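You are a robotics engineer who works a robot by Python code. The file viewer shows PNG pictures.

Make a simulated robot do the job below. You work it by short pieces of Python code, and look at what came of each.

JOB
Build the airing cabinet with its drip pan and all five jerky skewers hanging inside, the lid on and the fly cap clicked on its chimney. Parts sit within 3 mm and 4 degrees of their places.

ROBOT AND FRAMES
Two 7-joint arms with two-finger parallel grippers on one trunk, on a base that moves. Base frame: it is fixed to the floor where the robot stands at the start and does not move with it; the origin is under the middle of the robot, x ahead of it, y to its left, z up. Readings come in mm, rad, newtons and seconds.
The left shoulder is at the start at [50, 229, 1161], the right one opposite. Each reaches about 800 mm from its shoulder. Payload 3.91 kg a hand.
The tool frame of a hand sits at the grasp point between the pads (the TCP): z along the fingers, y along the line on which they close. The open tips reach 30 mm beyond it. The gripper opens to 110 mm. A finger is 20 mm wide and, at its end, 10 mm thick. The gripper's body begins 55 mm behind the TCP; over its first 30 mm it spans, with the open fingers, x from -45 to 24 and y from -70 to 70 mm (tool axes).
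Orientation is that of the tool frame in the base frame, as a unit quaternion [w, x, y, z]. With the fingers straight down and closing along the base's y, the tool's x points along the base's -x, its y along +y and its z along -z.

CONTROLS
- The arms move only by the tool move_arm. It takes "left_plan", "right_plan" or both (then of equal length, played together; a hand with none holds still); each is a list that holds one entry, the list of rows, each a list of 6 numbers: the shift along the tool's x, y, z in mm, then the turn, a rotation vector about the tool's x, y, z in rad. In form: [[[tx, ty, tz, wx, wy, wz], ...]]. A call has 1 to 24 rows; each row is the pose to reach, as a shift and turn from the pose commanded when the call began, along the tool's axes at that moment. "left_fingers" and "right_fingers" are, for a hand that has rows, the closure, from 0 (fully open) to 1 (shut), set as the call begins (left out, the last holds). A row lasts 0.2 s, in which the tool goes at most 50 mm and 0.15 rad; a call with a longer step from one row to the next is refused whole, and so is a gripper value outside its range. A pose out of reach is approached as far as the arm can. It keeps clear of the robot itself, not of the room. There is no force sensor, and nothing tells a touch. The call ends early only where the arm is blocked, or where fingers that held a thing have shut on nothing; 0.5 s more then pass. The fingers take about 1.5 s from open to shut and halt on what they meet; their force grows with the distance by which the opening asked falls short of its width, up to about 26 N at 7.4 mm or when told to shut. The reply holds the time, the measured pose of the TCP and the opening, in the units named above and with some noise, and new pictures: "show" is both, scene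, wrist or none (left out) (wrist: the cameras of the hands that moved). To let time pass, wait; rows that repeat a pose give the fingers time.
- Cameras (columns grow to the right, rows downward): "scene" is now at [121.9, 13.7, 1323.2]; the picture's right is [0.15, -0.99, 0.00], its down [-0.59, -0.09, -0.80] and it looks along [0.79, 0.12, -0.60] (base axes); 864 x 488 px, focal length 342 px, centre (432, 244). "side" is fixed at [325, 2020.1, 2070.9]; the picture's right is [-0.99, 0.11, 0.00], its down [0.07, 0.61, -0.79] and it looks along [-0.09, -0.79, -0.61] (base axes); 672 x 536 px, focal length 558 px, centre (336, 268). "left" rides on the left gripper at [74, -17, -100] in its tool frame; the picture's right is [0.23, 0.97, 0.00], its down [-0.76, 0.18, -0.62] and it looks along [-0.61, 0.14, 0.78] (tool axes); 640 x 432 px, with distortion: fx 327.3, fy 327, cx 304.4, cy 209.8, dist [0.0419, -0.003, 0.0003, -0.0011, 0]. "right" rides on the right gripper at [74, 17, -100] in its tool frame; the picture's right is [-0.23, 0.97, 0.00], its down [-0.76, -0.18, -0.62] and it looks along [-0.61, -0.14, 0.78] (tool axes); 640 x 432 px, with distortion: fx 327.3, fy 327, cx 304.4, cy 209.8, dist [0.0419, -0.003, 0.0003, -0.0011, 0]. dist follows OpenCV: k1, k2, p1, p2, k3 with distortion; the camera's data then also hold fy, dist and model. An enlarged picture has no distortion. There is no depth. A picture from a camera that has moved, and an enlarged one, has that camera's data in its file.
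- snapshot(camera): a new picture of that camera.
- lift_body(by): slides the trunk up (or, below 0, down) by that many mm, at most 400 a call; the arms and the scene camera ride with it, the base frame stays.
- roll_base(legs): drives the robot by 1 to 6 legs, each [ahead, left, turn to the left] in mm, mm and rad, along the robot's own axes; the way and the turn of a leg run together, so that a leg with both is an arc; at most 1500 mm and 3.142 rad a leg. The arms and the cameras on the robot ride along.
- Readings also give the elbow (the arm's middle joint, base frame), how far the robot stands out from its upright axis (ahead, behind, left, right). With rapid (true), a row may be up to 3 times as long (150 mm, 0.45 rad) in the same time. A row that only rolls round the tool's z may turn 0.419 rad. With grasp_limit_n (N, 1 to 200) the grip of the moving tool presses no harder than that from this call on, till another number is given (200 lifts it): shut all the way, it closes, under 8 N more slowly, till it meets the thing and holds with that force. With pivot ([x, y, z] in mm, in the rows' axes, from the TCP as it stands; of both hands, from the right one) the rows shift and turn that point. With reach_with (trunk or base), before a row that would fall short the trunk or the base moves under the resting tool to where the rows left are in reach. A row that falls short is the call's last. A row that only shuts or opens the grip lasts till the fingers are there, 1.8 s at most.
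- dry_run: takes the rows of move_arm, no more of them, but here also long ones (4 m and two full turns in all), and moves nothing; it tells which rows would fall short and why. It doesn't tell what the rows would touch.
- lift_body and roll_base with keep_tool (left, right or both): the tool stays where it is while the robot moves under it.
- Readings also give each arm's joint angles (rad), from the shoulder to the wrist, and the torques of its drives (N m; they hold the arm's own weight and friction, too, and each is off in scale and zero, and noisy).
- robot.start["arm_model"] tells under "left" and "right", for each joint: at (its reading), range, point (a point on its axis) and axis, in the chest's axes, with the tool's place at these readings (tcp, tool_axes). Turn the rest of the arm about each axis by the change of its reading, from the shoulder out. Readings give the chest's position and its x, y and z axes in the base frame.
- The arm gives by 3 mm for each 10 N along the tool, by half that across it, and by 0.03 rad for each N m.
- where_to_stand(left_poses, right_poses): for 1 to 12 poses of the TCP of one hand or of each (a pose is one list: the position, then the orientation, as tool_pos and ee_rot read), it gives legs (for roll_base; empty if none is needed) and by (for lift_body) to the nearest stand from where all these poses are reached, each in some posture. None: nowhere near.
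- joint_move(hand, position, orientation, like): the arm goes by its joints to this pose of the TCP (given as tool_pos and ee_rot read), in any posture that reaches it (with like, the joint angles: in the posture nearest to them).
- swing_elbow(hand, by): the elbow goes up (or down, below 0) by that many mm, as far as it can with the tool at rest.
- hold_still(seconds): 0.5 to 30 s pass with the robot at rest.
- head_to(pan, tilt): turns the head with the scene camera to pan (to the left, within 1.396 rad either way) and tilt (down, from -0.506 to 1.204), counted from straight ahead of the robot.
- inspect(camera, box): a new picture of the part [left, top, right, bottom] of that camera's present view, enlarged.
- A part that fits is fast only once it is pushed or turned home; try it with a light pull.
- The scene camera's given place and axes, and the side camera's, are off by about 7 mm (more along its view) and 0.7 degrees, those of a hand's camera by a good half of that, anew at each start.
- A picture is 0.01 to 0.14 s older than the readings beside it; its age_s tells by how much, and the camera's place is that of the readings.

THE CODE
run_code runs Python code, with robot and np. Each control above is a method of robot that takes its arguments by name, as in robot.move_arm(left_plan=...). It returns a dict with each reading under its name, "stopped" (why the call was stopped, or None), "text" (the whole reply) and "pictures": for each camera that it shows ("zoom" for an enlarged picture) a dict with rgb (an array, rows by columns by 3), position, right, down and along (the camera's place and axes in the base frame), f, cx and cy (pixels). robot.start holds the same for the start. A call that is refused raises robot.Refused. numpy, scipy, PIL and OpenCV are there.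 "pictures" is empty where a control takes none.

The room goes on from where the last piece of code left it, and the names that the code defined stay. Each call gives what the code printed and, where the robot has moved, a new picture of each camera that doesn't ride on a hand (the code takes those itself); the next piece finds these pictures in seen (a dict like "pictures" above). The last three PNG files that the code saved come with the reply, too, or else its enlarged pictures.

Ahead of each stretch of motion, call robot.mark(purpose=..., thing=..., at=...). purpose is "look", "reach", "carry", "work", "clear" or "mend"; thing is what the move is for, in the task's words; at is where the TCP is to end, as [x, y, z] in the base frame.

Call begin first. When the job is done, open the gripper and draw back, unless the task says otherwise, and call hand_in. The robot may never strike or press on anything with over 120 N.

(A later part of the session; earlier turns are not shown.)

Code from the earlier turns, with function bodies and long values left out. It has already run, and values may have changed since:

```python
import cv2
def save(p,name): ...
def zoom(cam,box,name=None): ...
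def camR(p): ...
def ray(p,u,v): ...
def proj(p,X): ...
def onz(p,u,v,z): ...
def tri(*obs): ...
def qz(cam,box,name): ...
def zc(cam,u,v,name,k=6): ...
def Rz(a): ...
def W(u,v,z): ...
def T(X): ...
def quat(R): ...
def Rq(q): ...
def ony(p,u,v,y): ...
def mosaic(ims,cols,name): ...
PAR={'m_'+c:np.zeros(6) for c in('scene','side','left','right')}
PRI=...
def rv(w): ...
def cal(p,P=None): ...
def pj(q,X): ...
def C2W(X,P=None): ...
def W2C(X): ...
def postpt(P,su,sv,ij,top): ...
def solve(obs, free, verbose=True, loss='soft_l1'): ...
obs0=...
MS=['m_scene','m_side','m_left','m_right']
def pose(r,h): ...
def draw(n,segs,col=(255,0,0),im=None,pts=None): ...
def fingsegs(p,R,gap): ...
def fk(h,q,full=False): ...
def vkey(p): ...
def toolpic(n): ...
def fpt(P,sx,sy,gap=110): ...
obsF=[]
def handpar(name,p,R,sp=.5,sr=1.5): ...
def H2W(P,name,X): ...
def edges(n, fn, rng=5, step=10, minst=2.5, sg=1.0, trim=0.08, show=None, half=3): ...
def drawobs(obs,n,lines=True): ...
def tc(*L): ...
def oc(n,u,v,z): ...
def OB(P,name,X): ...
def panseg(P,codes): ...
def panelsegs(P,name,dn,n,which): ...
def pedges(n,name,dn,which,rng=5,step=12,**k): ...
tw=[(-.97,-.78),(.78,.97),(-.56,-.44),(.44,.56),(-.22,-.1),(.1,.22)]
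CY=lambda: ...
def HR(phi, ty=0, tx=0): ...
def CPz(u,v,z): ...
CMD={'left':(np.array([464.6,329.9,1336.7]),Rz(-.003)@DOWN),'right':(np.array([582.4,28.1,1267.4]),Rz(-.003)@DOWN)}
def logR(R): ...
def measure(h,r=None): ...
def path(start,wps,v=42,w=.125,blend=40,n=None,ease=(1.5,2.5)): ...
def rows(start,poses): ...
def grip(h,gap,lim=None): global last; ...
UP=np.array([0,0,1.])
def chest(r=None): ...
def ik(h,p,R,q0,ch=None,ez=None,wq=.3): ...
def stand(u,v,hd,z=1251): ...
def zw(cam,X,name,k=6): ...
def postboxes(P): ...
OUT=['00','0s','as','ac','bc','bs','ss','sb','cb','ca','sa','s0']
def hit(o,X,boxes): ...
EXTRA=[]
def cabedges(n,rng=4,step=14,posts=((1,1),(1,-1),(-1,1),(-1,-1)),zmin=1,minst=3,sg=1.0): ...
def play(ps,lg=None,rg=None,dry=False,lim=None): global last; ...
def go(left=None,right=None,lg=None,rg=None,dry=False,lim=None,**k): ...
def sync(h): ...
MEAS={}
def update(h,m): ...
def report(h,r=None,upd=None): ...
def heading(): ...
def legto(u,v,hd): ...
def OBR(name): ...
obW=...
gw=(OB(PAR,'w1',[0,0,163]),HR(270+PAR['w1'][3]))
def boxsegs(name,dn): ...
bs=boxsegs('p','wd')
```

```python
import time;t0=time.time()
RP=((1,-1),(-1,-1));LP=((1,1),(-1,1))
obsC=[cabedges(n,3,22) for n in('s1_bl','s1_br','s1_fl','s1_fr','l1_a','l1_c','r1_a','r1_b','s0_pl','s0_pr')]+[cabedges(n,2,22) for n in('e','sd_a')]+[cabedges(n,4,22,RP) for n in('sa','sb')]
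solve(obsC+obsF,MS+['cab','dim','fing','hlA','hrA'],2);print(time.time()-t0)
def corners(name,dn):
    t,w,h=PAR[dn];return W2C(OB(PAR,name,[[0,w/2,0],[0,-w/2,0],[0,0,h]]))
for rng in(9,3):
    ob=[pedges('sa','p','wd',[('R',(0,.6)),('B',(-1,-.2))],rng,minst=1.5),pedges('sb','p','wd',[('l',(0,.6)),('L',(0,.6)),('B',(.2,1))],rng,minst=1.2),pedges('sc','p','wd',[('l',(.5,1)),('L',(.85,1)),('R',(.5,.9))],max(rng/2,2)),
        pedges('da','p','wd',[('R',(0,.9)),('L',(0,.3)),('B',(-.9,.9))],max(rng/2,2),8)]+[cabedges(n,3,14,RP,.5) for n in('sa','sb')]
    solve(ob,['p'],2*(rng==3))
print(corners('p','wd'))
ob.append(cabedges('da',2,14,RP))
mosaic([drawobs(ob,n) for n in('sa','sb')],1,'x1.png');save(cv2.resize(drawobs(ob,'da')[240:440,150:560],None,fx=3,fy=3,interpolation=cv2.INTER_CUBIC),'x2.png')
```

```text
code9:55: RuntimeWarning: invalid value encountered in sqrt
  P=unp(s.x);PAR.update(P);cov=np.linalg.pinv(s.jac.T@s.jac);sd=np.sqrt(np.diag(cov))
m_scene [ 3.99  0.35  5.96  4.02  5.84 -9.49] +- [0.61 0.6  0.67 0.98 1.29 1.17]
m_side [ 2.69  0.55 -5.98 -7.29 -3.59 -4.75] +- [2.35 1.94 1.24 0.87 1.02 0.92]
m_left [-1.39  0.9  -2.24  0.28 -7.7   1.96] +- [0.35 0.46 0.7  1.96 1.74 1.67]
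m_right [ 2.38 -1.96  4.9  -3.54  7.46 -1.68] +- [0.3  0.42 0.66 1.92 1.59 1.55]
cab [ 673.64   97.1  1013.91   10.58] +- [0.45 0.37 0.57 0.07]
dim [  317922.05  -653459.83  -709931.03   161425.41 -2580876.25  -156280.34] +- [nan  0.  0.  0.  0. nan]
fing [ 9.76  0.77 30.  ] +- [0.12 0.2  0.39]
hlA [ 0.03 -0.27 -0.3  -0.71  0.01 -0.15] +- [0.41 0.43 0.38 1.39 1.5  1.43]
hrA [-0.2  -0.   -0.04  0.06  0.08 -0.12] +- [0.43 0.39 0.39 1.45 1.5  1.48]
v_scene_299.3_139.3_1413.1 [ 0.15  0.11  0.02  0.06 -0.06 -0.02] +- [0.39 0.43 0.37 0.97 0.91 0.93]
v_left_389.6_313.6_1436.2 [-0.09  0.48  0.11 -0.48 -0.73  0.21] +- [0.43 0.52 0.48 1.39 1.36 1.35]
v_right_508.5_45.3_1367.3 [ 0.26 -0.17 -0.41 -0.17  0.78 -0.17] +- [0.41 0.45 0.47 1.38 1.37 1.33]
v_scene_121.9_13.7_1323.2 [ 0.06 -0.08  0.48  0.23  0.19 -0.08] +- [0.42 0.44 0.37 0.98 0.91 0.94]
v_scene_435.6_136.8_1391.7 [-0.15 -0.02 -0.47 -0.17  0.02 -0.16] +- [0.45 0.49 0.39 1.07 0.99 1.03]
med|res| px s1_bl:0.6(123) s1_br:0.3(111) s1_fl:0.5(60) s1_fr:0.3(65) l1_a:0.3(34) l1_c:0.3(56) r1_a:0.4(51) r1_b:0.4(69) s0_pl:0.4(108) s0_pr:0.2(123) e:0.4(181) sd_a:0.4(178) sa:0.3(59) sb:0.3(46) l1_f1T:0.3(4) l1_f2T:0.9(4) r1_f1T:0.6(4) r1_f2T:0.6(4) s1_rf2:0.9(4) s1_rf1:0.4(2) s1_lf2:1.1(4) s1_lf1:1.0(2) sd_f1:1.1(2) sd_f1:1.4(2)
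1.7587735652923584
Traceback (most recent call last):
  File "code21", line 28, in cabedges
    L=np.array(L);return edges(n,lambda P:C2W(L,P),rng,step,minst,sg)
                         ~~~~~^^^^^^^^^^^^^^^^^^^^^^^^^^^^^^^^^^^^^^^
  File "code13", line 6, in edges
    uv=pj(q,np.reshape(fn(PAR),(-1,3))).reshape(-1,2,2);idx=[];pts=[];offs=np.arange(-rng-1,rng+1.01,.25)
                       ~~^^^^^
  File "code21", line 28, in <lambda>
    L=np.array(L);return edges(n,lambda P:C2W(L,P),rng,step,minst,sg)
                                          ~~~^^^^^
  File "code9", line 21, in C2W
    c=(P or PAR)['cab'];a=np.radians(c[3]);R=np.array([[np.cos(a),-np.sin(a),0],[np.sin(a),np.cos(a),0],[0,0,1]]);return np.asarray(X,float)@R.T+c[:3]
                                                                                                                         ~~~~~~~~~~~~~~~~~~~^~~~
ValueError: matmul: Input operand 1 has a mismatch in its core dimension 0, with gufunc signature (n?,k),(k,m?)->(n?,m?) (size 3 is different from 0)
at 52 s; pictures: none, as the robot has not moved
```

```python
PAR['dim']=np.array([110.81,130.64,25.74,7.7,6.96,168.96]);PRI['dim']=(PAR['dim'].copy(),np.ones(6))
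def postJ(su,sv,c_,top):return np.array([postpt({'dim':e_},su,sv,c_,top) for e_ in np.eye(6)],float).T
def cabedges(n,rng=4,step=14,posts=((1,1),(1,-1),(-1,1),(-1,-1)),zmin=1,minst=3,sg=1.0):
    o=W2C(cal(n)['position']);bx=postboxes(PAR)+EXTRA;L=[];D=PAR['dim']
    for su,sv in posts:
        for i,c_ in enumerate(OUT):
            a_=postJ(su,sv,c_,1);b_=postJ(su,sv,OUT[(i+1)%12],1);lo=postJ(su,sv,c_,0)
            if not hit(o,(a_+b_)@D/2,bx):L.append([a_,b_])
            for k in range(int(6*zmin)):
                s_=[a_+(lo-a_)*k/6,a_+(lo-a_)*(k+1)/6]
                if not hit(o,(s_[0]*.8+s_[1]*.2)@D,bx) and not hit(o,(s_[0]*.2+s_[1]*.8)@D,bx):L.append(s_)
    L=np.array(L);return edges(n,lambda P:C2W(L@P['dim'],P),rng,step,minst,sg)
for it in range(2):
    obsC=[cabedges(n,3,22) for n in('s1_bl','s1_br','s1_fl','s1_fr','l1_a','l1_c','r1_a','r1_b','s0_pl','s0_pr')]+[cabedges(n,2,22) for n in('e','sd_a')]+[cabedges(n,4,22,RP) for n in('sa','sb')]
    solve(obsC+obsF+obs0,MS+['cab','dim','fing','hlA','hrA'],it)
PAR['p']=PRI['p'][0].copy()
for rng in(9,3):
    ob=[pedges('sa','p','wd',[('R',(0,.6)),('B',(-1,-.2))],rng,minst=1.5),pedges('sb','p','wd',[('l',(0,.6)),('L',(0,.6)),('B',(.2,1))],rng,minst=1.2),pedges('sc','p','wd',[('l',(.5,1)),('L',(.85,1)),('R',(.5,.9))],max(rng/2,2)),
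        pedges('da','p','wd',[('R',(0,.9)),('L',(0,.3)),('B',(-.9,.9))],max(rng/2,2),8)]+[cabedges(n,3,14,RP,.5) for n in('sa','sb')]
    solve(ob,['p'],2*(rng==3))
print(corners('p','wd'))
ob.append(cabedges('da',2,14,RP))
mosaic([drawobs(ob,n) for n in('sa','sb')],1,'x1.png');save(cv2.resize(drawobs(ob,'da')[240:440,150:560],None,fx=3,fy=3,interpolation=cv2.INTER_CUBIC),'x2.png')
```

```text
m_scene [ 4.06  0.13  5.66  3.2   5.75 -9.53] +- [0.61 0.61 0.69 1.   1.28 1.16]
m_side [ 4.48  1.9  -5.59 -6.78 -4.34 -5.05] +- [2.35 2.01 3.43 0.87 1.02 0.9 ]
m_left [-1.49  0.96 -2.09  0.68 -7.14  2.03] +- [0.34 0.43 0.69 1.76 1.7  1.62]
m_right [ 2.32 -1.79  5.08 -2.49  7.66 -1.52] +- [0.3  0.4  0.65 1.77 1.58 1.52]
cab [ 673.72   97.08 1013.44   10.6 ] +- [0.61 0.38 0.75 0.07]
dim [110.85 130.9   25.8    7.43   6.9  169.11] +- [0.18 0.2  0.05 0.04 0.05 0.34]
fing [ 9.73  0.72 29.95] +- [0.12 0.19 0.39]
hlA [-0.02 -0.06 -0.2  -0.5  -0.01 -0.08] +- [0.41 0.43 0.38 1.39 1.5  1.43]
hrA [-0.22 -0.02 -0.02  0.03  0.08 -0.16] +- [0.43 0.4  0.38 1.45 1.5  1.48]
med|res| px s1_bl:0.5(123) s1_br:0.2(111) s1_fl:0.5(60) s1_fr:0.2(65) l1_a:0.3(34) l1_c:0.2(56) r1_a:0.2(54) r1_b:0.3(69) s0_pl:0.3(118) s0_pr:0.2(125) e:0.3(181) sd_a:0.3(185) sa:0.2(59) sb:0.3(46) l1_f1T:0.4(4) l1_f2T:1.0(4) r1_f1T:0.4(4) r1_f2T:0.3(4) s1_rf2:0.8(4) s1_rf1:0.1(2) s1_lf2:1.0(4) s1_lf1:1.2(2) sd_f1:1.0(2) sd_f1:1.0(2) s1_bl:0.8(16) s1_br:0.6(16) s1_fl:0.3(18) s1_fr:0.4(14) l1_a:0.9(12) l1_c:0.5(10) r1_a:1.1(10) r1_b:0.8(10) s0_pl:0.5(20) s0_pr:0.5(20) e:0.7(12)
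p [   1.36 -117.53    5.91   89.81   -0.19   -0.33] +- [0.11 0.12 0.18 0.03 0.07 0.11]
v_scene_435.6_136.8_1391.7 [-0.1  -0.35 -0.05 -0.68  0.06 -0.05] +- [0.32 0.41 0.19 0.74 0.59 0.66]
med|res| px sa:0.0(35) sb:0.1(71) sc:0.2(20) da:0.3(56) sa:0.2(95) sb:0.3(81)
[[ -89.56 -117.22    5.61]
 [  92.28 -117.83    6.22]
 [   0.79 -118.51  174.73]]
at 52 s; pictures: x1.png, x2.png
```

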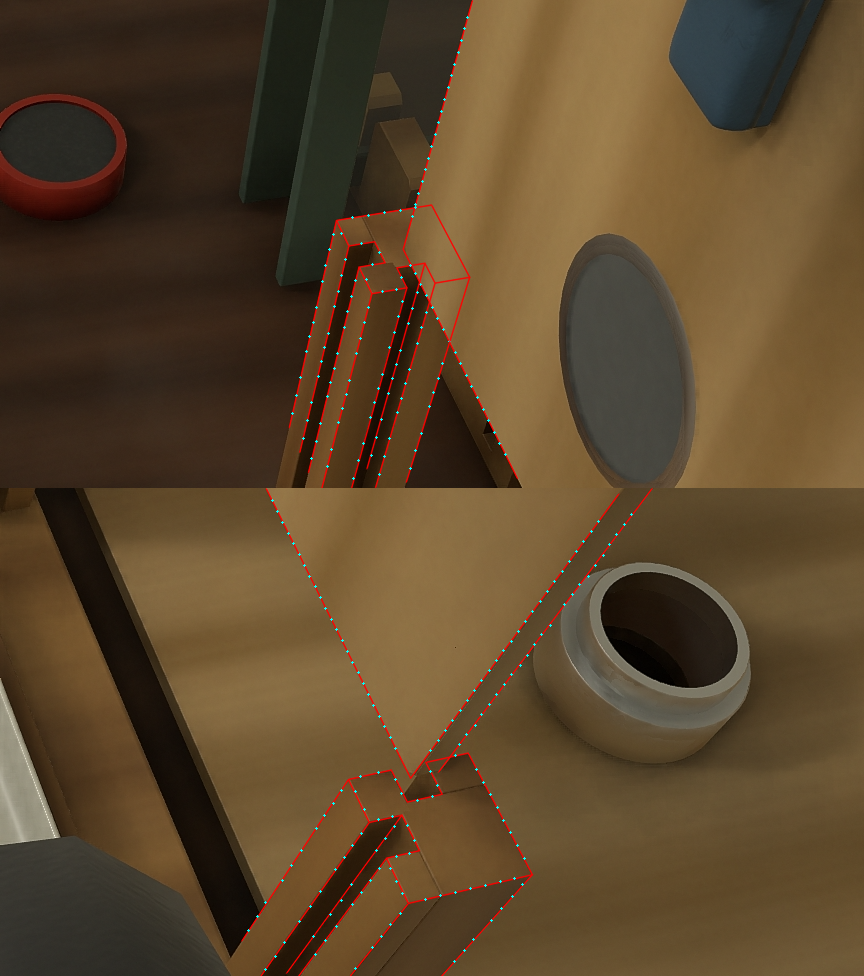

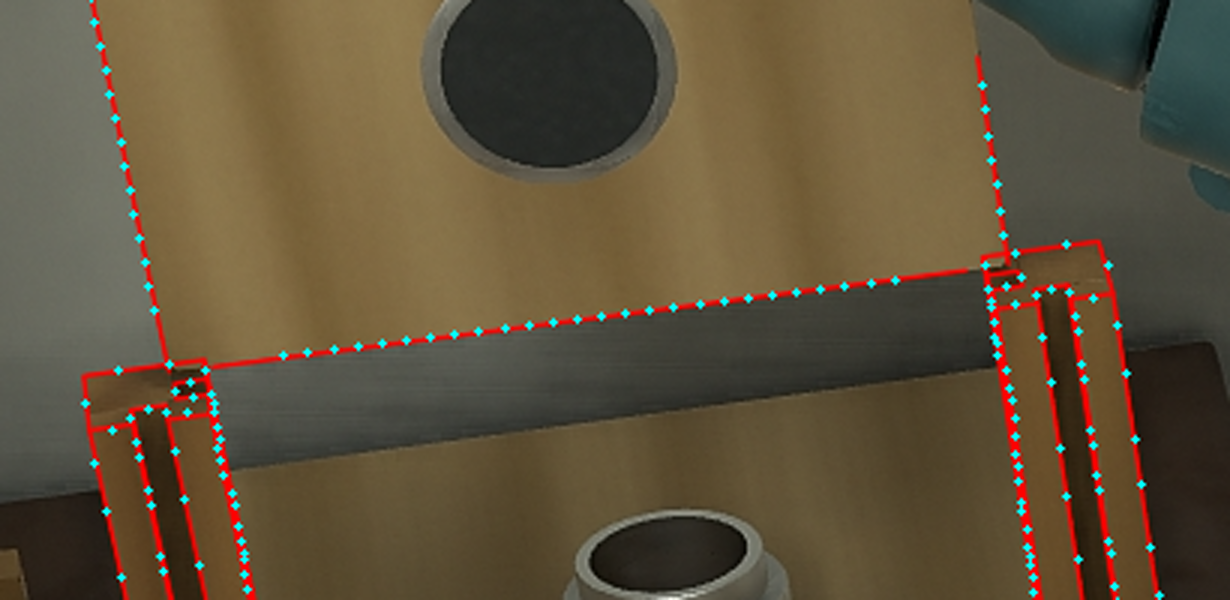

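```python
def objpose(o):return C2W(o[:3]),Rz(CY())@rv([0,0,np.radians(o[3])])@rv(np.radians([o[4],o[5],0]))
def corr(h,name,tgt,gain=1.):
    tgt=np.array(tgt,float);t2=PAR[name]+gain*(tgt-PAR[name]);t2[2]=tgt[2]
    p0,R0=objpose(PAR[name]);p1,R1=objpose(t2);G=R1@R0.T
    return (G@(CMD[h][0]-p0)+p1,G@CMD[h][1])
def fitR(z,show=True):
    PAR['p']=np.array([0,-118,z,90,0,0.]);PRI['p']=(PAR['p'].copy(),np.array([4,4,2,.7,1,.7]));z0=max(0,-z/169+.03)
    zw('scene',CPz(85,-118,15),'sa',6);zw('scene',CPz(-85,-118,15),'sb',6);zw('scene',CPz(0,-118,85),'sc',2.2);zw('side',CPz(0,-118,60),'da',6)
    for rng in(9,3):
        ob=[pedges('sa','p','wd',[('R',(z0,.6)),('B',(-.85,-.2))],rng,minst=1.5),pedges('sb','p','wd',[('l',(z0,.6)),('L',(z0,.6)),('B',(.2,.85))],rng,minst=1.2),pedges('sc','p','wd',[('l',(.5,1)),('L',(.85,1)),('R',(.5,.9))],max(rng/2,2)),
            pedges('da','p','wd',[('R',(z0,.9)),('L',(z0,.3)),('B',(-.9,.9))],max(rng/2,2),8)]+[cabedges(n,3,14,RP,.5) for n in('sa','sb')]
        solve(ob,['p'],(rng==3))
    print(corners('p','wd'))
    if show:mosaic(['sa','sb'],1,'x1.png')
go(left=[corr('left','p',[0,-118,2.2,90,0,0],.8)],n=3)
fitR(2.2)
```

```text
3 rows: every row is in reach
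left at [  -1.76 -117.52  165.69] err [-0.78 -0.53 -0.24] mrad [-0.05 -0.25  0.04] gap 5.8 elbow [ 71. 175. 352.] q [1.946, 0.047, -1.627, 1.497, -1.194, 1.559, 1.873] tau [12.96, 1.5, 5.5, -2.38, -0.1, -0.07, -0.03] chest z 1251.1
p [  -0.11 -117.86    1.97   90.28   -0.07    0.11] +- [0.11 0.12 0.18 0.03 0.07 0.11]
med|res| px sa:0.0(33) sb:0.2(65) sc:0.2(20) da:0.4(54) sa:0.2(94) sb:0.3(80)
[[ -91.03 -118.3     1.85]
 [  90.81 -117.41    2.08]
 [  -0.32 -117.52  170.78]]
at 53 s; pictures: scene, side, x1.png
```

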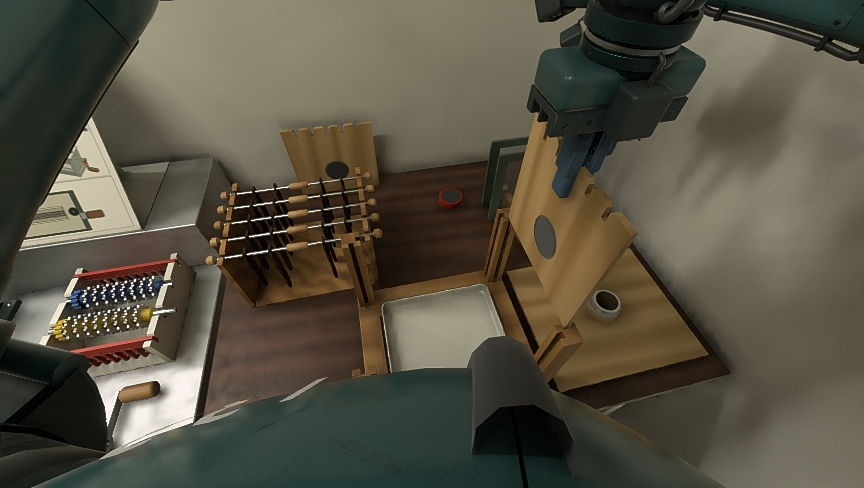

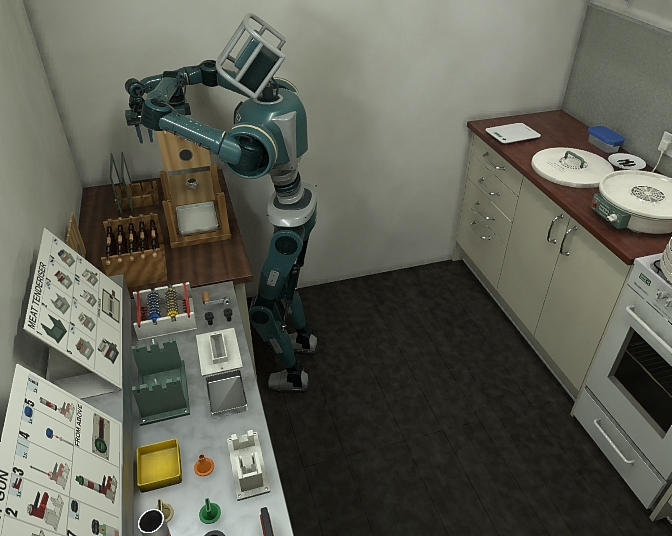

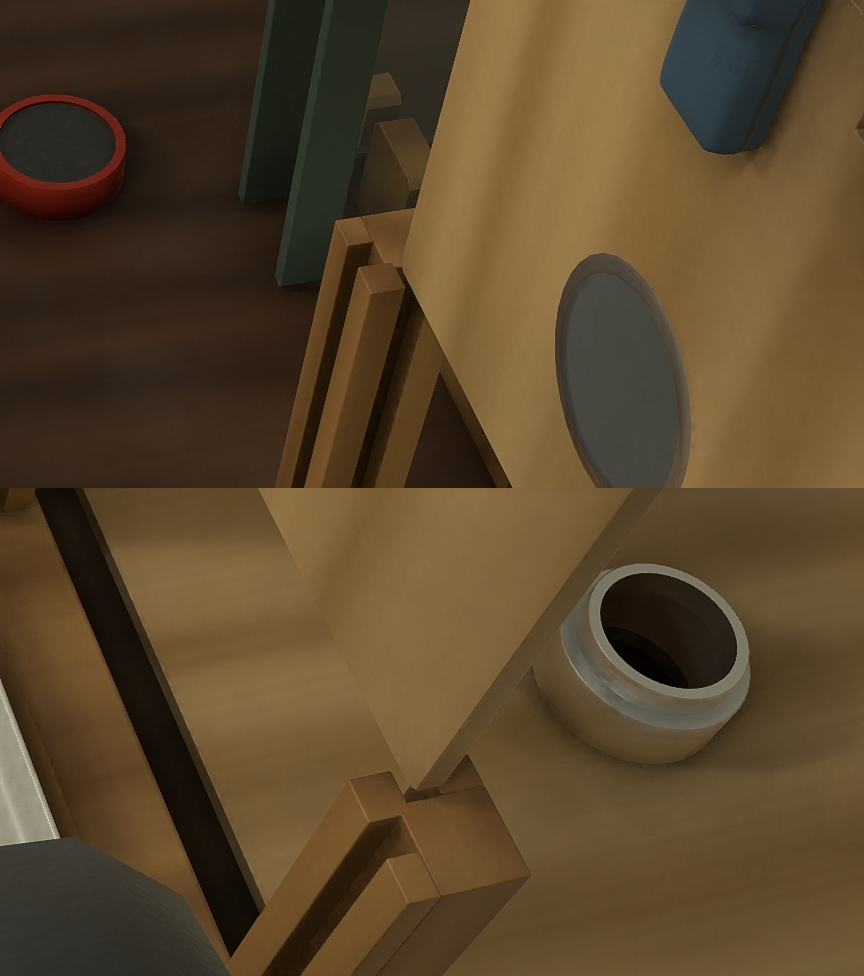

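```python
a_=corr('left','p',[0,-118,1.2,90,0,0],.5)
play({'left':[a_,(a_[0]-UP*1.5,a_[1]),(a_[0]-UP*3.7,a_[1]),(a_[0]-UP*6.2,a_[1])]})
fitR(-5)
```

```text
left at [   0.48 -116.9   163.17] err [1.3  0.32 4.21] mrad [-3.63  3.46  4.45] gap 5.8 elbow [ 70. 176. 352.] q [1.939, 0.051, -1.628, 1.496, -1.199, 1.553, 1.868] tau [9.72, -0.06, 3.53, -0.05, 0.37, -0.32, 0.06] chest z 1251.2
p [   0.11 -118.22   -0.57   90.41    0.77    0.27] +- [0.12 0.12 0.18 0.03 0.08 0.11]
med|res| px sa:0.1(32) sb:0.2(59) sc:0.1(19) da:0.3(52) sa:0.2(91) sb:0.3(80)
[[ -90.8  -118.86    0.65]
 [  91.02 -117.57   -1.79]
 [   2.37 -117.4   168.23]]
at 54 s; pictures: scene, side, x1.png
```

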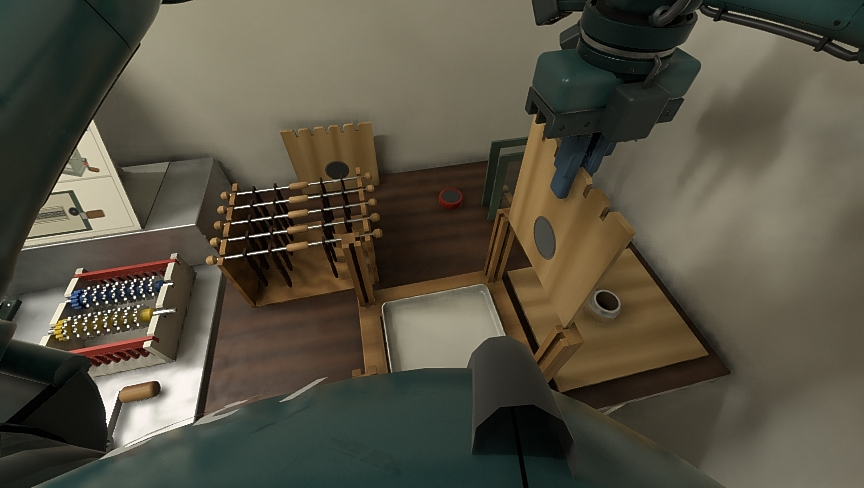

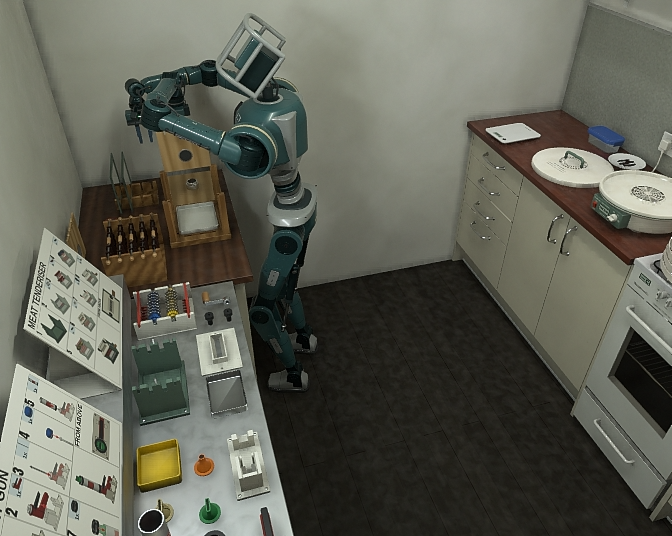

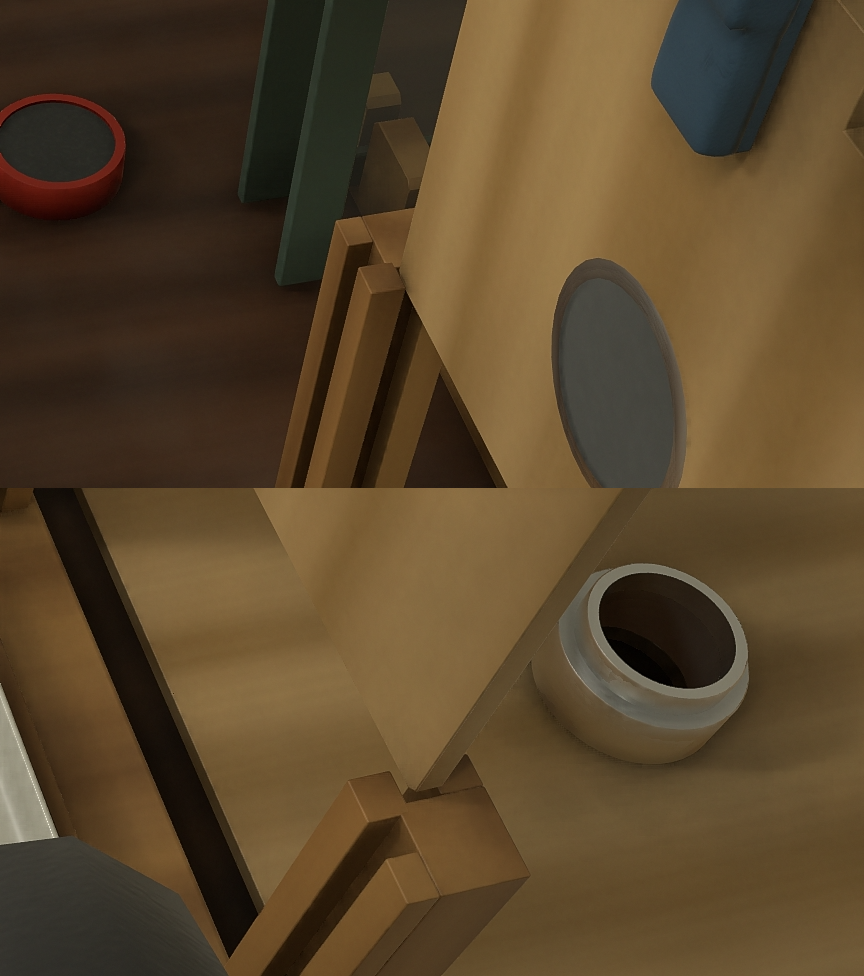

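```python
def about(c_,pt,w,d=(0,0,0)):
    G=rv(Rz(CY())@np.radians(w));p_=CPz(*pt);return (G@(c_[0]-p_)+p_+Rz(CY())@np.array(d,float),G@c_[1])
c_=CMD['left']
play({'left':[about(c_,(91,-118,0),(0,0,-.15),(0,0,2.7)),about(c_,(91,-118,0),(0,0,-.35),(0,0,3.2)),about(c_,(91,-118,0),(0,0,-.5),(0,0,3.0)),about(c_,(91,-118,0),(0,0,-.5),(0,0,1))]})
fitR(-3)
```

```text
left at [  -0.49 -118.42  162.17] err [ 0.32 -1.99  2.2 ] mrad [-0.08  0.09 -0.44] gap 5.7 elbow [ 69. 173. 347.] q [1.937, 0.047, -1.63, 1.499, -1.201, 1.553, 1.859] tau [11.44, 0.73, 4.7, -0.32, 0.35, -0.14, 0.0] chest z 1251.1
p [  -1.39 -118.15   -2.16   89.73    0.81    0.15] +- [0.12 0.12 0.18 0.03 0.07 0.1 ]
med|res| px sa:0.0(33) sb:0.3(61) sc:0.1(20) da:0.3(53) sa:0.2(91) sb:0.3(78)
[[ -92.3  -117.72   -0.87]
 [  89.52 -118.59   -3.45]
 [   1.   -117.72  166.64]]
at 55 s; pictures: scene, side, x1.png
```

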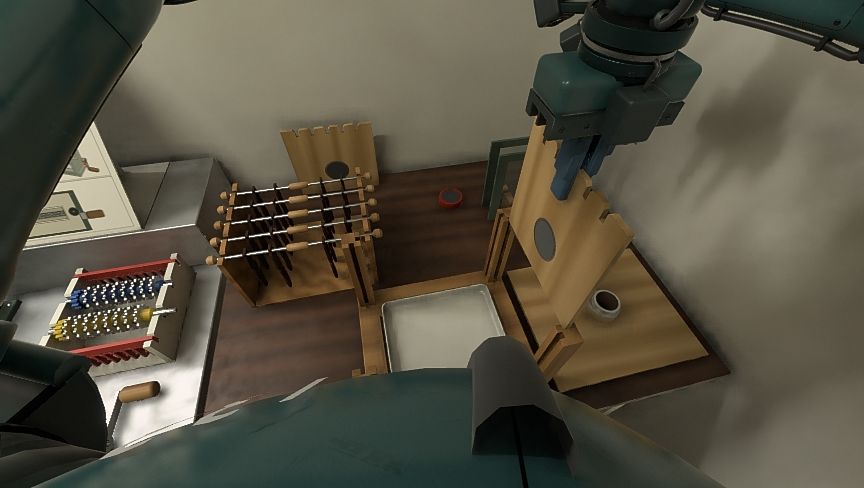

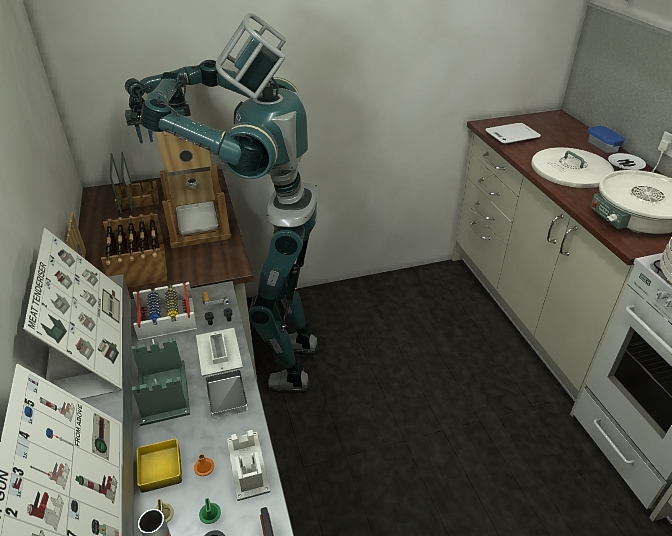

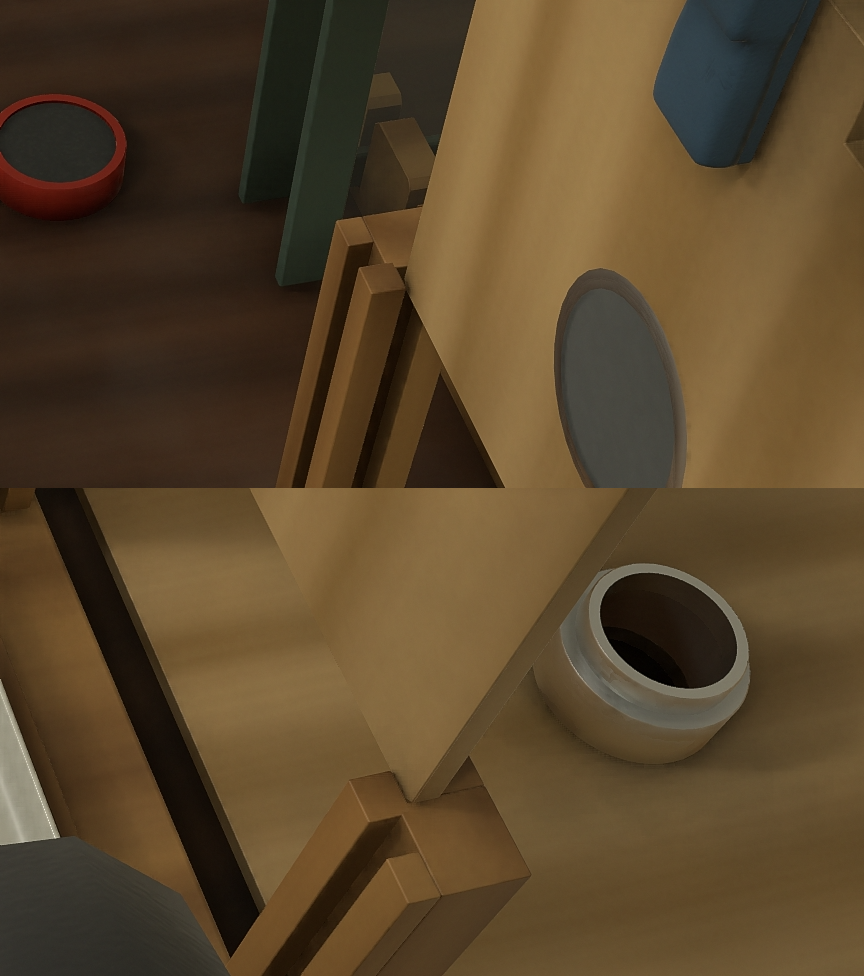

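```python
c_=CMD['left']
play({'left':[about(c_,(0,-118,0),(0,-.4,0),(.8,-.2,.8)),about(c_,(0,-118,0),(0,-.7,0.05),(1.5,-.4,.5)),about(c_,(0,-118,0),(0,-.75,0.1),(1.5,-.5,-1.5)),about(c_,(0,-118,0),(0,-.75,0.1),(1.5,-.5,-4))]})
fitR(-6)
```

```text
left at [  -1.59 -118.42  155.01] err [-0.18 -1.49 -0.94] mrad [ 2.09 -2.86 -2.  ] gap 5.7 elbow [ 70. 175. 346.] q [1.936, 0.042, -1.642, 1.511, -1.216, 1.543, 1.873] tau [13.25, 2.43, 5.77, -1.96, -0.08, -0.03, 0.04] chest z 1251.0
p [   0.19 -117.82   -8.77   89.73   -0.15   -0.12] +- [0.12 0.12 0.18 0.03 0.07 0.11]
med|res| px sa:0.0(31) sb:0.2(55) sc:0.1(20) da:0.2(52) sa:0.2(88) sb:0.3(79)
[[ -90.73 -117.39   -9.01]
 [  91.11 -118.25   -8.53]
 [  -0.26 -118.18  160.04]]
at 56 s; pictures: scene, side, x1.png
```

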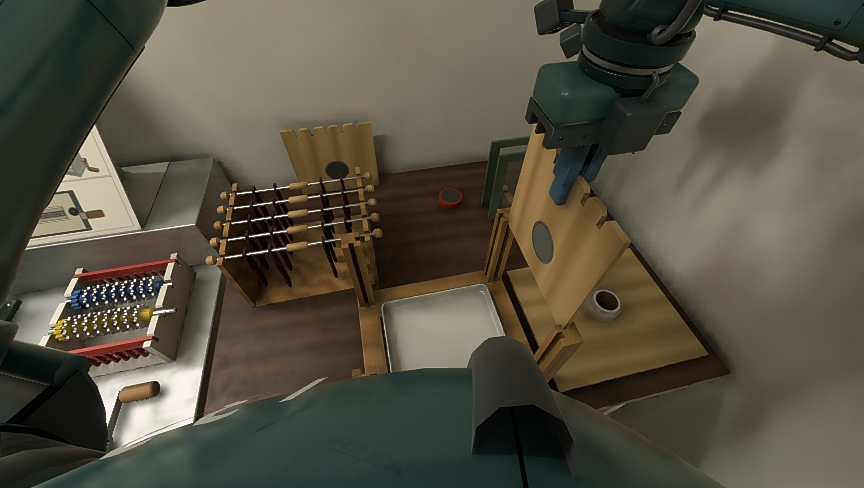

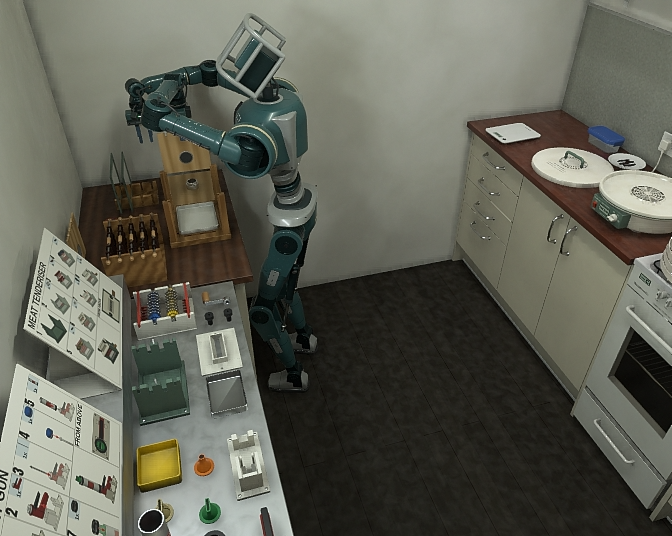

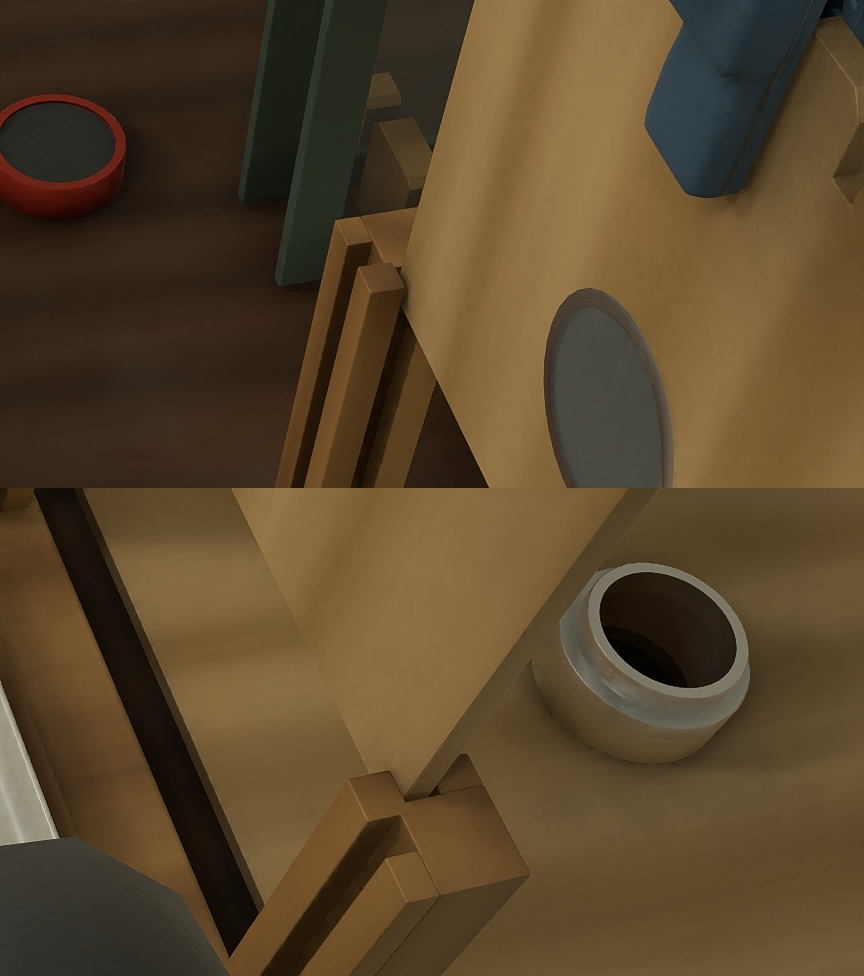

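```python
c_=about(CMD['left'],(0,-118,0),(0,0,.12),(0,-.3,-160.6))
robot.mark(purpose='work',thing='first notched wall',at=list(map(float,c_[0])))
go(left=[c_],v=18,ease=(2,4))
zw('scene',CPz(0,-118,-50),'sc',2.6);zw('side',CPz(0,-118,-30),'da',6)
PAR['p']=np.array([0,-118,-169.1,90,0,0.]);bs=boxsegs('p','wd')
mosaic([draw('sc',bs),'da'],2,'x1.png')
```

```text
12 rows: every row is in reach
left at [  -1.54 -118.12   -5.94] err [-0.12 -0.89 -1.28] mrad [ 3.84 -0.9  -3.55] gap 5.7 elbow [ 82. 157. 266.] q [1.684, 0.01, -1.864, 1.559, -1.459, 1.286, 1.939] tau [13.59, 0.19, 5.96, -0.83, -0.07, -0.01, 0.03] chest z 1251.1
at 59 s; pictures: scene, side, x1.png
```

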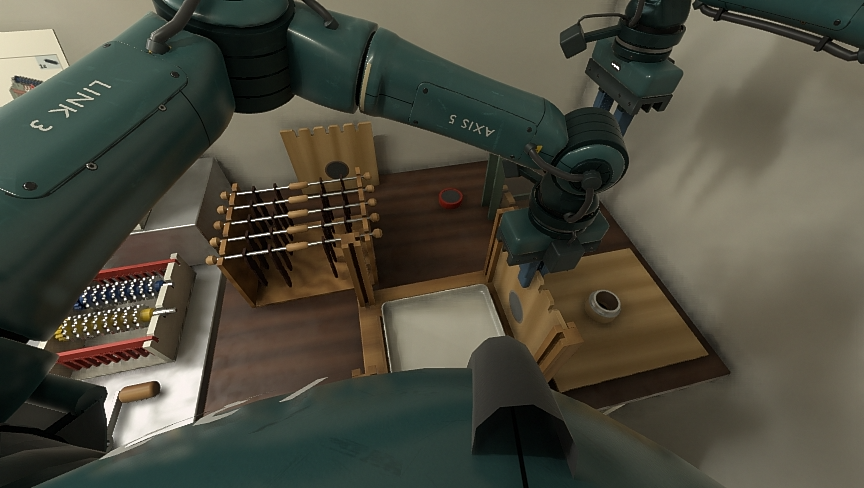

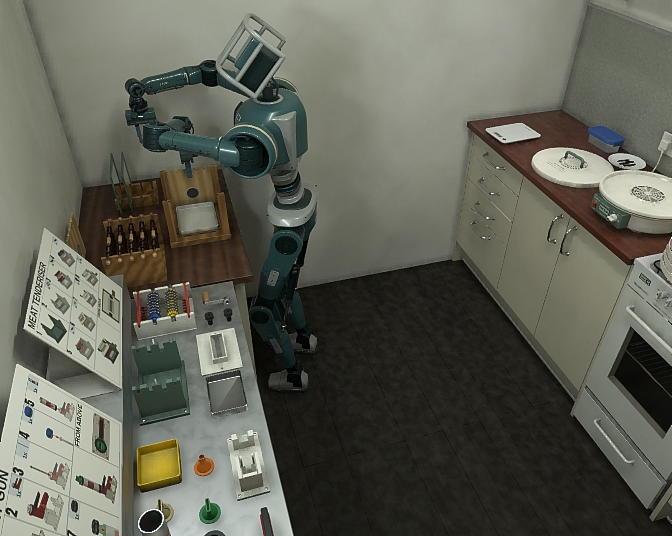

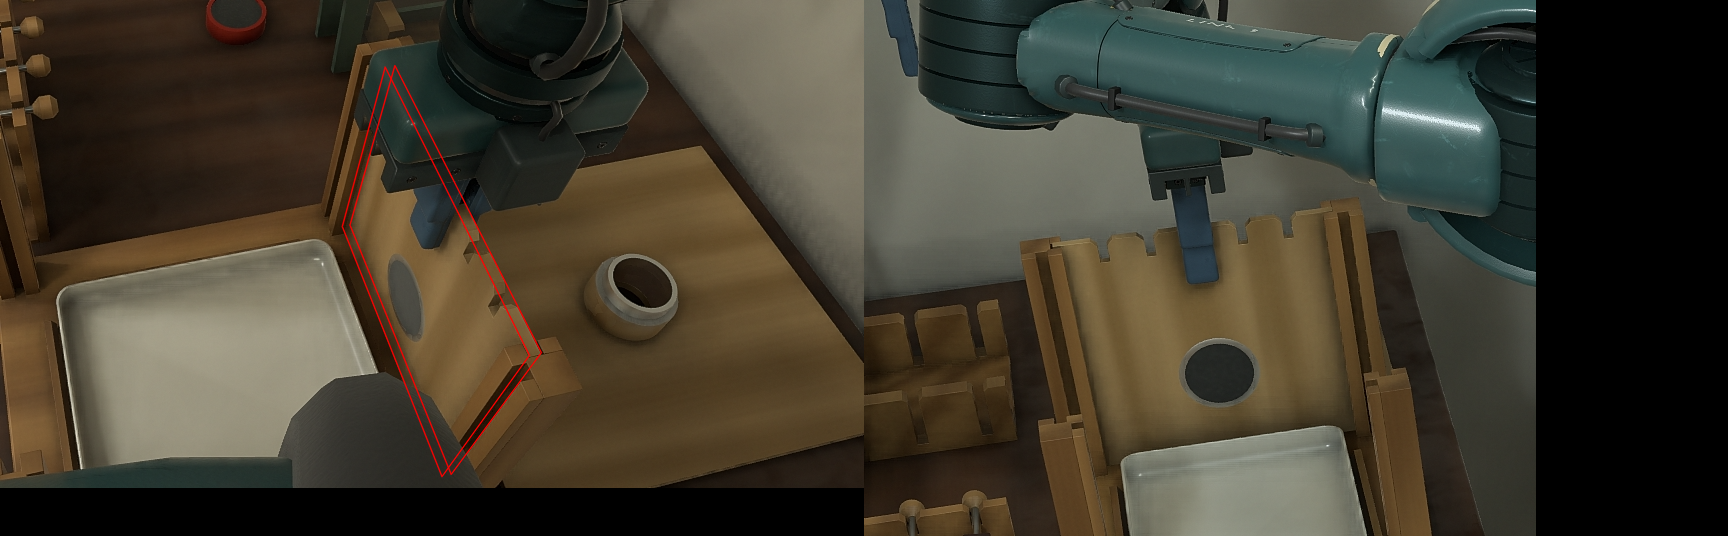

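```python
zc('left',100,260,'t1',3);zc('left',560,360,'t2',3);toolpic('t1');toolpic('t2')
zw('scene',CPz(430,146,-100),'s11',5)
for rng in(5,3):
    obW=[pedges('s1_wall','w2','wd',[('T',*tw),('L',(.88,1)),('R',(0,1))],3),pedges('i','w2','wd',[('T',*tw),('R',(.5,1))],3),
     pedges('s11','w2','wd',[('L',(.4,1)),('R',(0,1))],rng),pedges('l9','w2','wd',[('T',*tw),('t',*tw)],rng)]
    solve(obW+obs0,['w2'],rng==3)
p_,R_=measure('right');zw('side',p_+UP*70,'t3',6)
def body(p_,R_,Wd=60):
    return [[p_+R_@np.array([x,y,z]) for y,z in((-Wd,-55),(Wd,-55),(Wd,-105),(-Wd,-105),(-Wd,-55))] for x in(24,)]
zw('scene',p_+UP*70,'t4',4)
mosaic([draw('t1T',body(np.zeros(3),np.eye(3))),draw('t2T',body(np.zeros(3),np.eye(3))),draw('t3',body(p_,R_)),draw('t4',body(p_,R_))],2,'x1.png')
print(oc('s1_wall',750,305,-193),oc('s0_pl',700,99,-193))
```

```text
w2 [ 431.01  145.82 -193.     -1.13    0.      0.  ] +- [0.18 0.27 0.05 0.11 0.01 0.01]
med|res| px s1_wall:0.2(32) i:0.2(14) s11:0.0(35) l9:0.2(14) s1_bl:0.8(16) s1_br:0.6(16) s1_fl:0.4(18) s1_fr:0.3(14) l1_a:0.6(12) l1_c:0.5(10) r1_a:1.0(10) r1_b:0.8(10) s0_pl:0.5(20) s0_pr:0.6(20) e:0.7(12)
[ 461.73   33.74 -193.  ] [ 461.41  -36.89 -193.  ]
at 59 s; pictures: x1.png
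```

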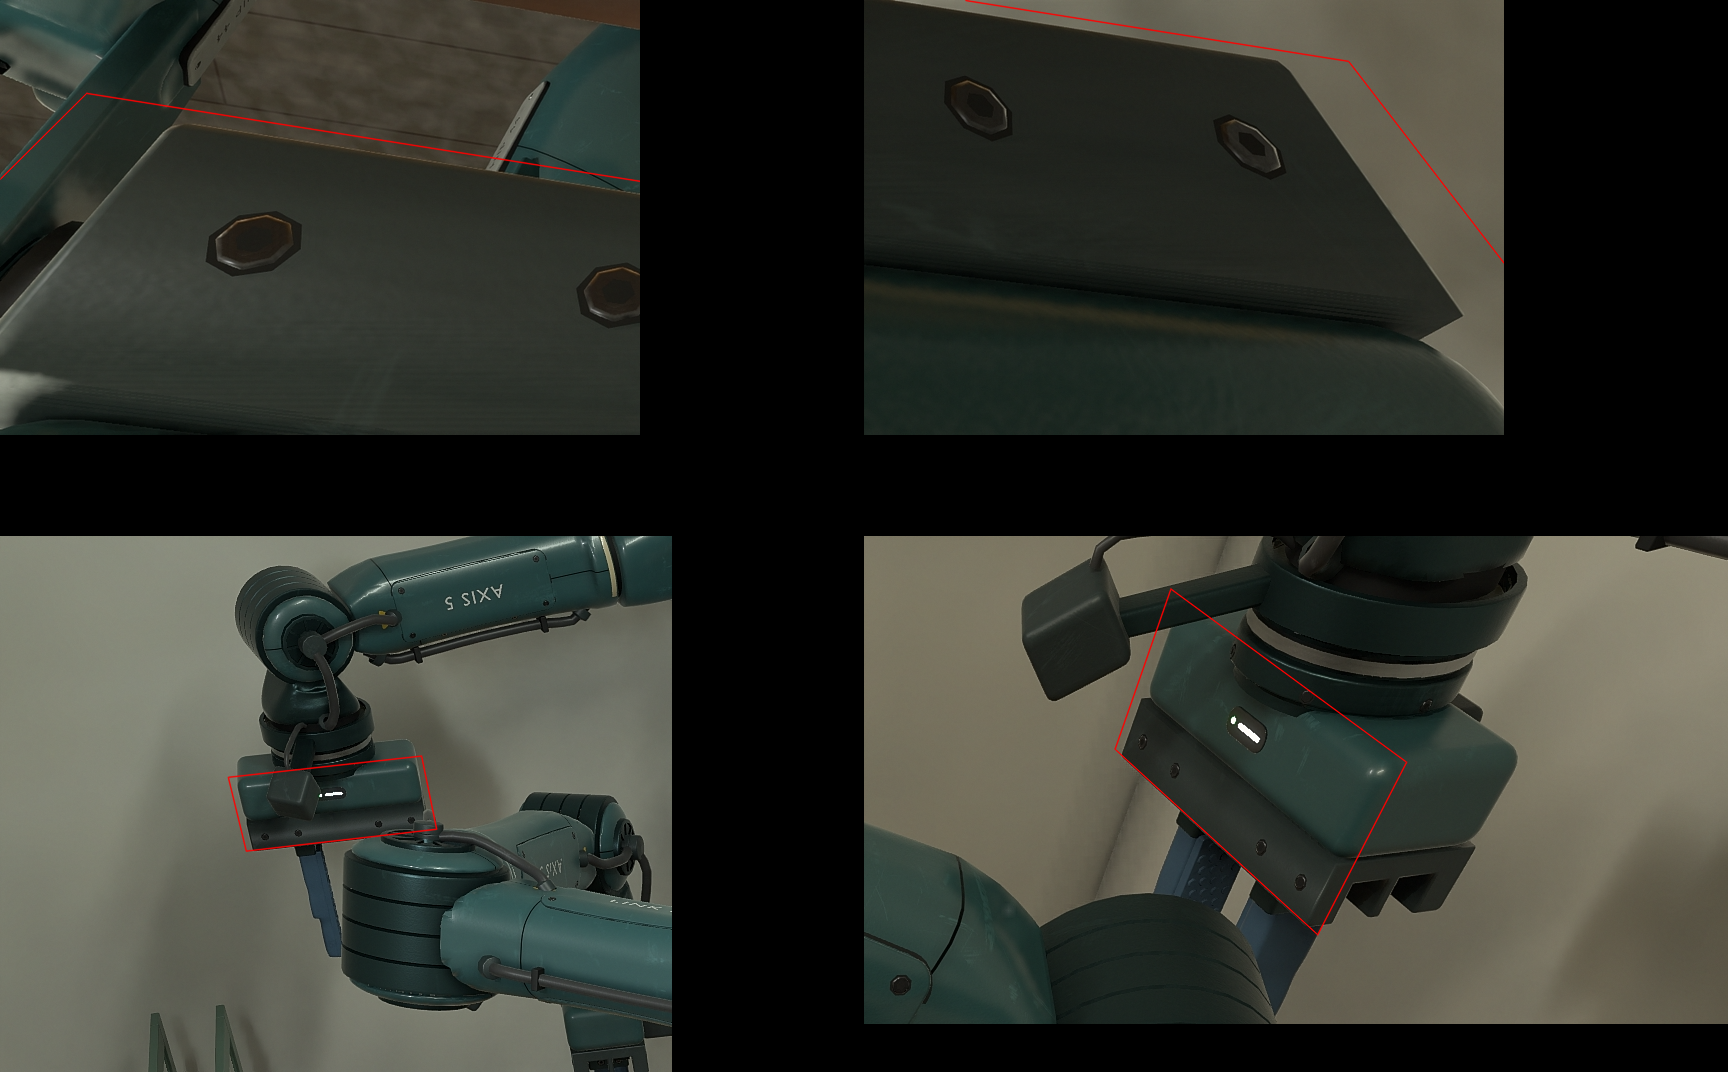

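```python
def tippose(al,be,o,c,g=22):
    b=np.radians(be);d_=np.array([np.sin(b),0,-np.cos(b)]);n_=np.array([np.cos(b),0,np.sin(b)])
    t=np.array([3,0,169.])+(o-30)*d_+(c-g/2)*n_;B_=np.array([-3,0,0.]);t=rv([0,-np.radians(al),0])@(t-B_)+B_
    return OB(PAR,'w2',t),HR(270+PAR['w2'][3],tx=al+be)
seq=[(0,26,9,3),(.3,25.7,9.5,1),(1.5,24.5,10.5,0),(3.5,21,13,1),(6,15,19,3),(8.5,8,27,5.5),(10.3,2.5,33,7.3),(11,0,35,8)]
for s_ in seq:
    p_,R_=tippose(*s_);print(s_,W2C(p_),'body',W2C(p_+R_@[0,-58,-55]),'fartip',W2C(p_+R_@[0,-11,30]),'neartip',W2C(p_+R_@[0,11,30]))
robot.mark(purpose='clear',thing='first notched wall',at=list(map(float,CMD['left'][0]+UP*70)))
grip('left',22);update('left',MEAS['left'])
t0_=tippose(*seq[0])
robot.mark(purpose='reach',thing='second notched wall',at=list(map(float,t0_[0])))
go(left=[(CMD['left'][0]+UP*75,CMD['left'][1],30),(CPz(150,20,75),HR(325,tx=5),80),(t0_[0]+UP*62,t0_[1],25),(t0_[0]+UP*30,t0_[1])],v=44,w=.14,ease=(1.5,4))
zw('left',CPz(430,146,-25),'l9',1.5);zw('side',CPz(420,146,-10),'d9',6)
bs=boxsegs('w2','wd');mosaic([draw('l9',bs),draw('d9',bs)],2,'x1.png')
```

```text
(0, 26, 9, 3) [417.61 146.09  -8.63] body [445.63 145.53  66.23] fartip [440.65 145.63 -30.77] neartip [420.88 146.02 -40.42]
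(0.3, 25.7, 9.5, 1) [415.15 146.14  -9.93] body [443.17 145.58  64.93] fartip [438.19 145.68 -32.07] neartip [418.42 146.07 -41.71]
(1.5, 24.5, 10.5, 0) [411.15 146.22 -11.19] body [439.17 145.66  63.66] fartip [434.18 145.76 -33.34] neartip [414.41 146.15 -42.98]
(3.5, 21, 13, 1) [407.53 146.29 -12.62] body [437.5  145.69  61.48] fartip [429.98 145.84 -35.36] neartip [409.97 146.24 -44.49]
(6, 15, 19, 3) [404.9  146.34 -16.89] body [439.33 145.66  55.24] fartip [425.92 145.92 -40.96] neartip [405.39 146.33 -48.84]
(8.5, 8, 27, 5.5) [402.84 146.38 -23.65] body [442.83 145.59  45.55] fartip [421.91 146.   -49.29] neartip [400.82 146.42 -55.54]
(10.3, 2.5, 33, 7.3) [400.76 146.42 -29.39] body [445.12 145.54  37.09] fartip [418.13 146.08 -56.21] neartip [396.68 146.5  -61.09]
(11, 0, 35, 8) [399.67 146.44 -31.44] body [446.1  145.52  33.62] fartip [416.19 146.12 -58.79] neartip [394.59 146.54 -62.99]
stopped None t 59.5
left at [  -1.6  -118.17   -5.99] err [-0.18 -0.94 -1.33] mrad [ 3.76 -0.87 -3.42] gap 21.5 elbow [ 82. 157. 266.] q [1.684, 0.009, -1.864, 1.559, -1.459, 1.286, 1.939] tau [13.45, 0.47, 5.84, -0.8, -0.08, -0.01, 0.02] chest z 1251.1
18 rows: every row is in reach
left at [417.38 145.51  20.51] err [-0.24 -0.58 -0.86] mrad [0.24 2.35 0.33] gap 21.5 elbow [115. 343. 249.] q [1.641, 0.625, -1.897, 1.025, -1.73, 1.056, -0.661] tau [16.23, -0.76, 4.73, -1.17, -0.37, -0.31, 0.02] chest z 1251.6
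at 64 s; pictures: scene, side, x1.png
```

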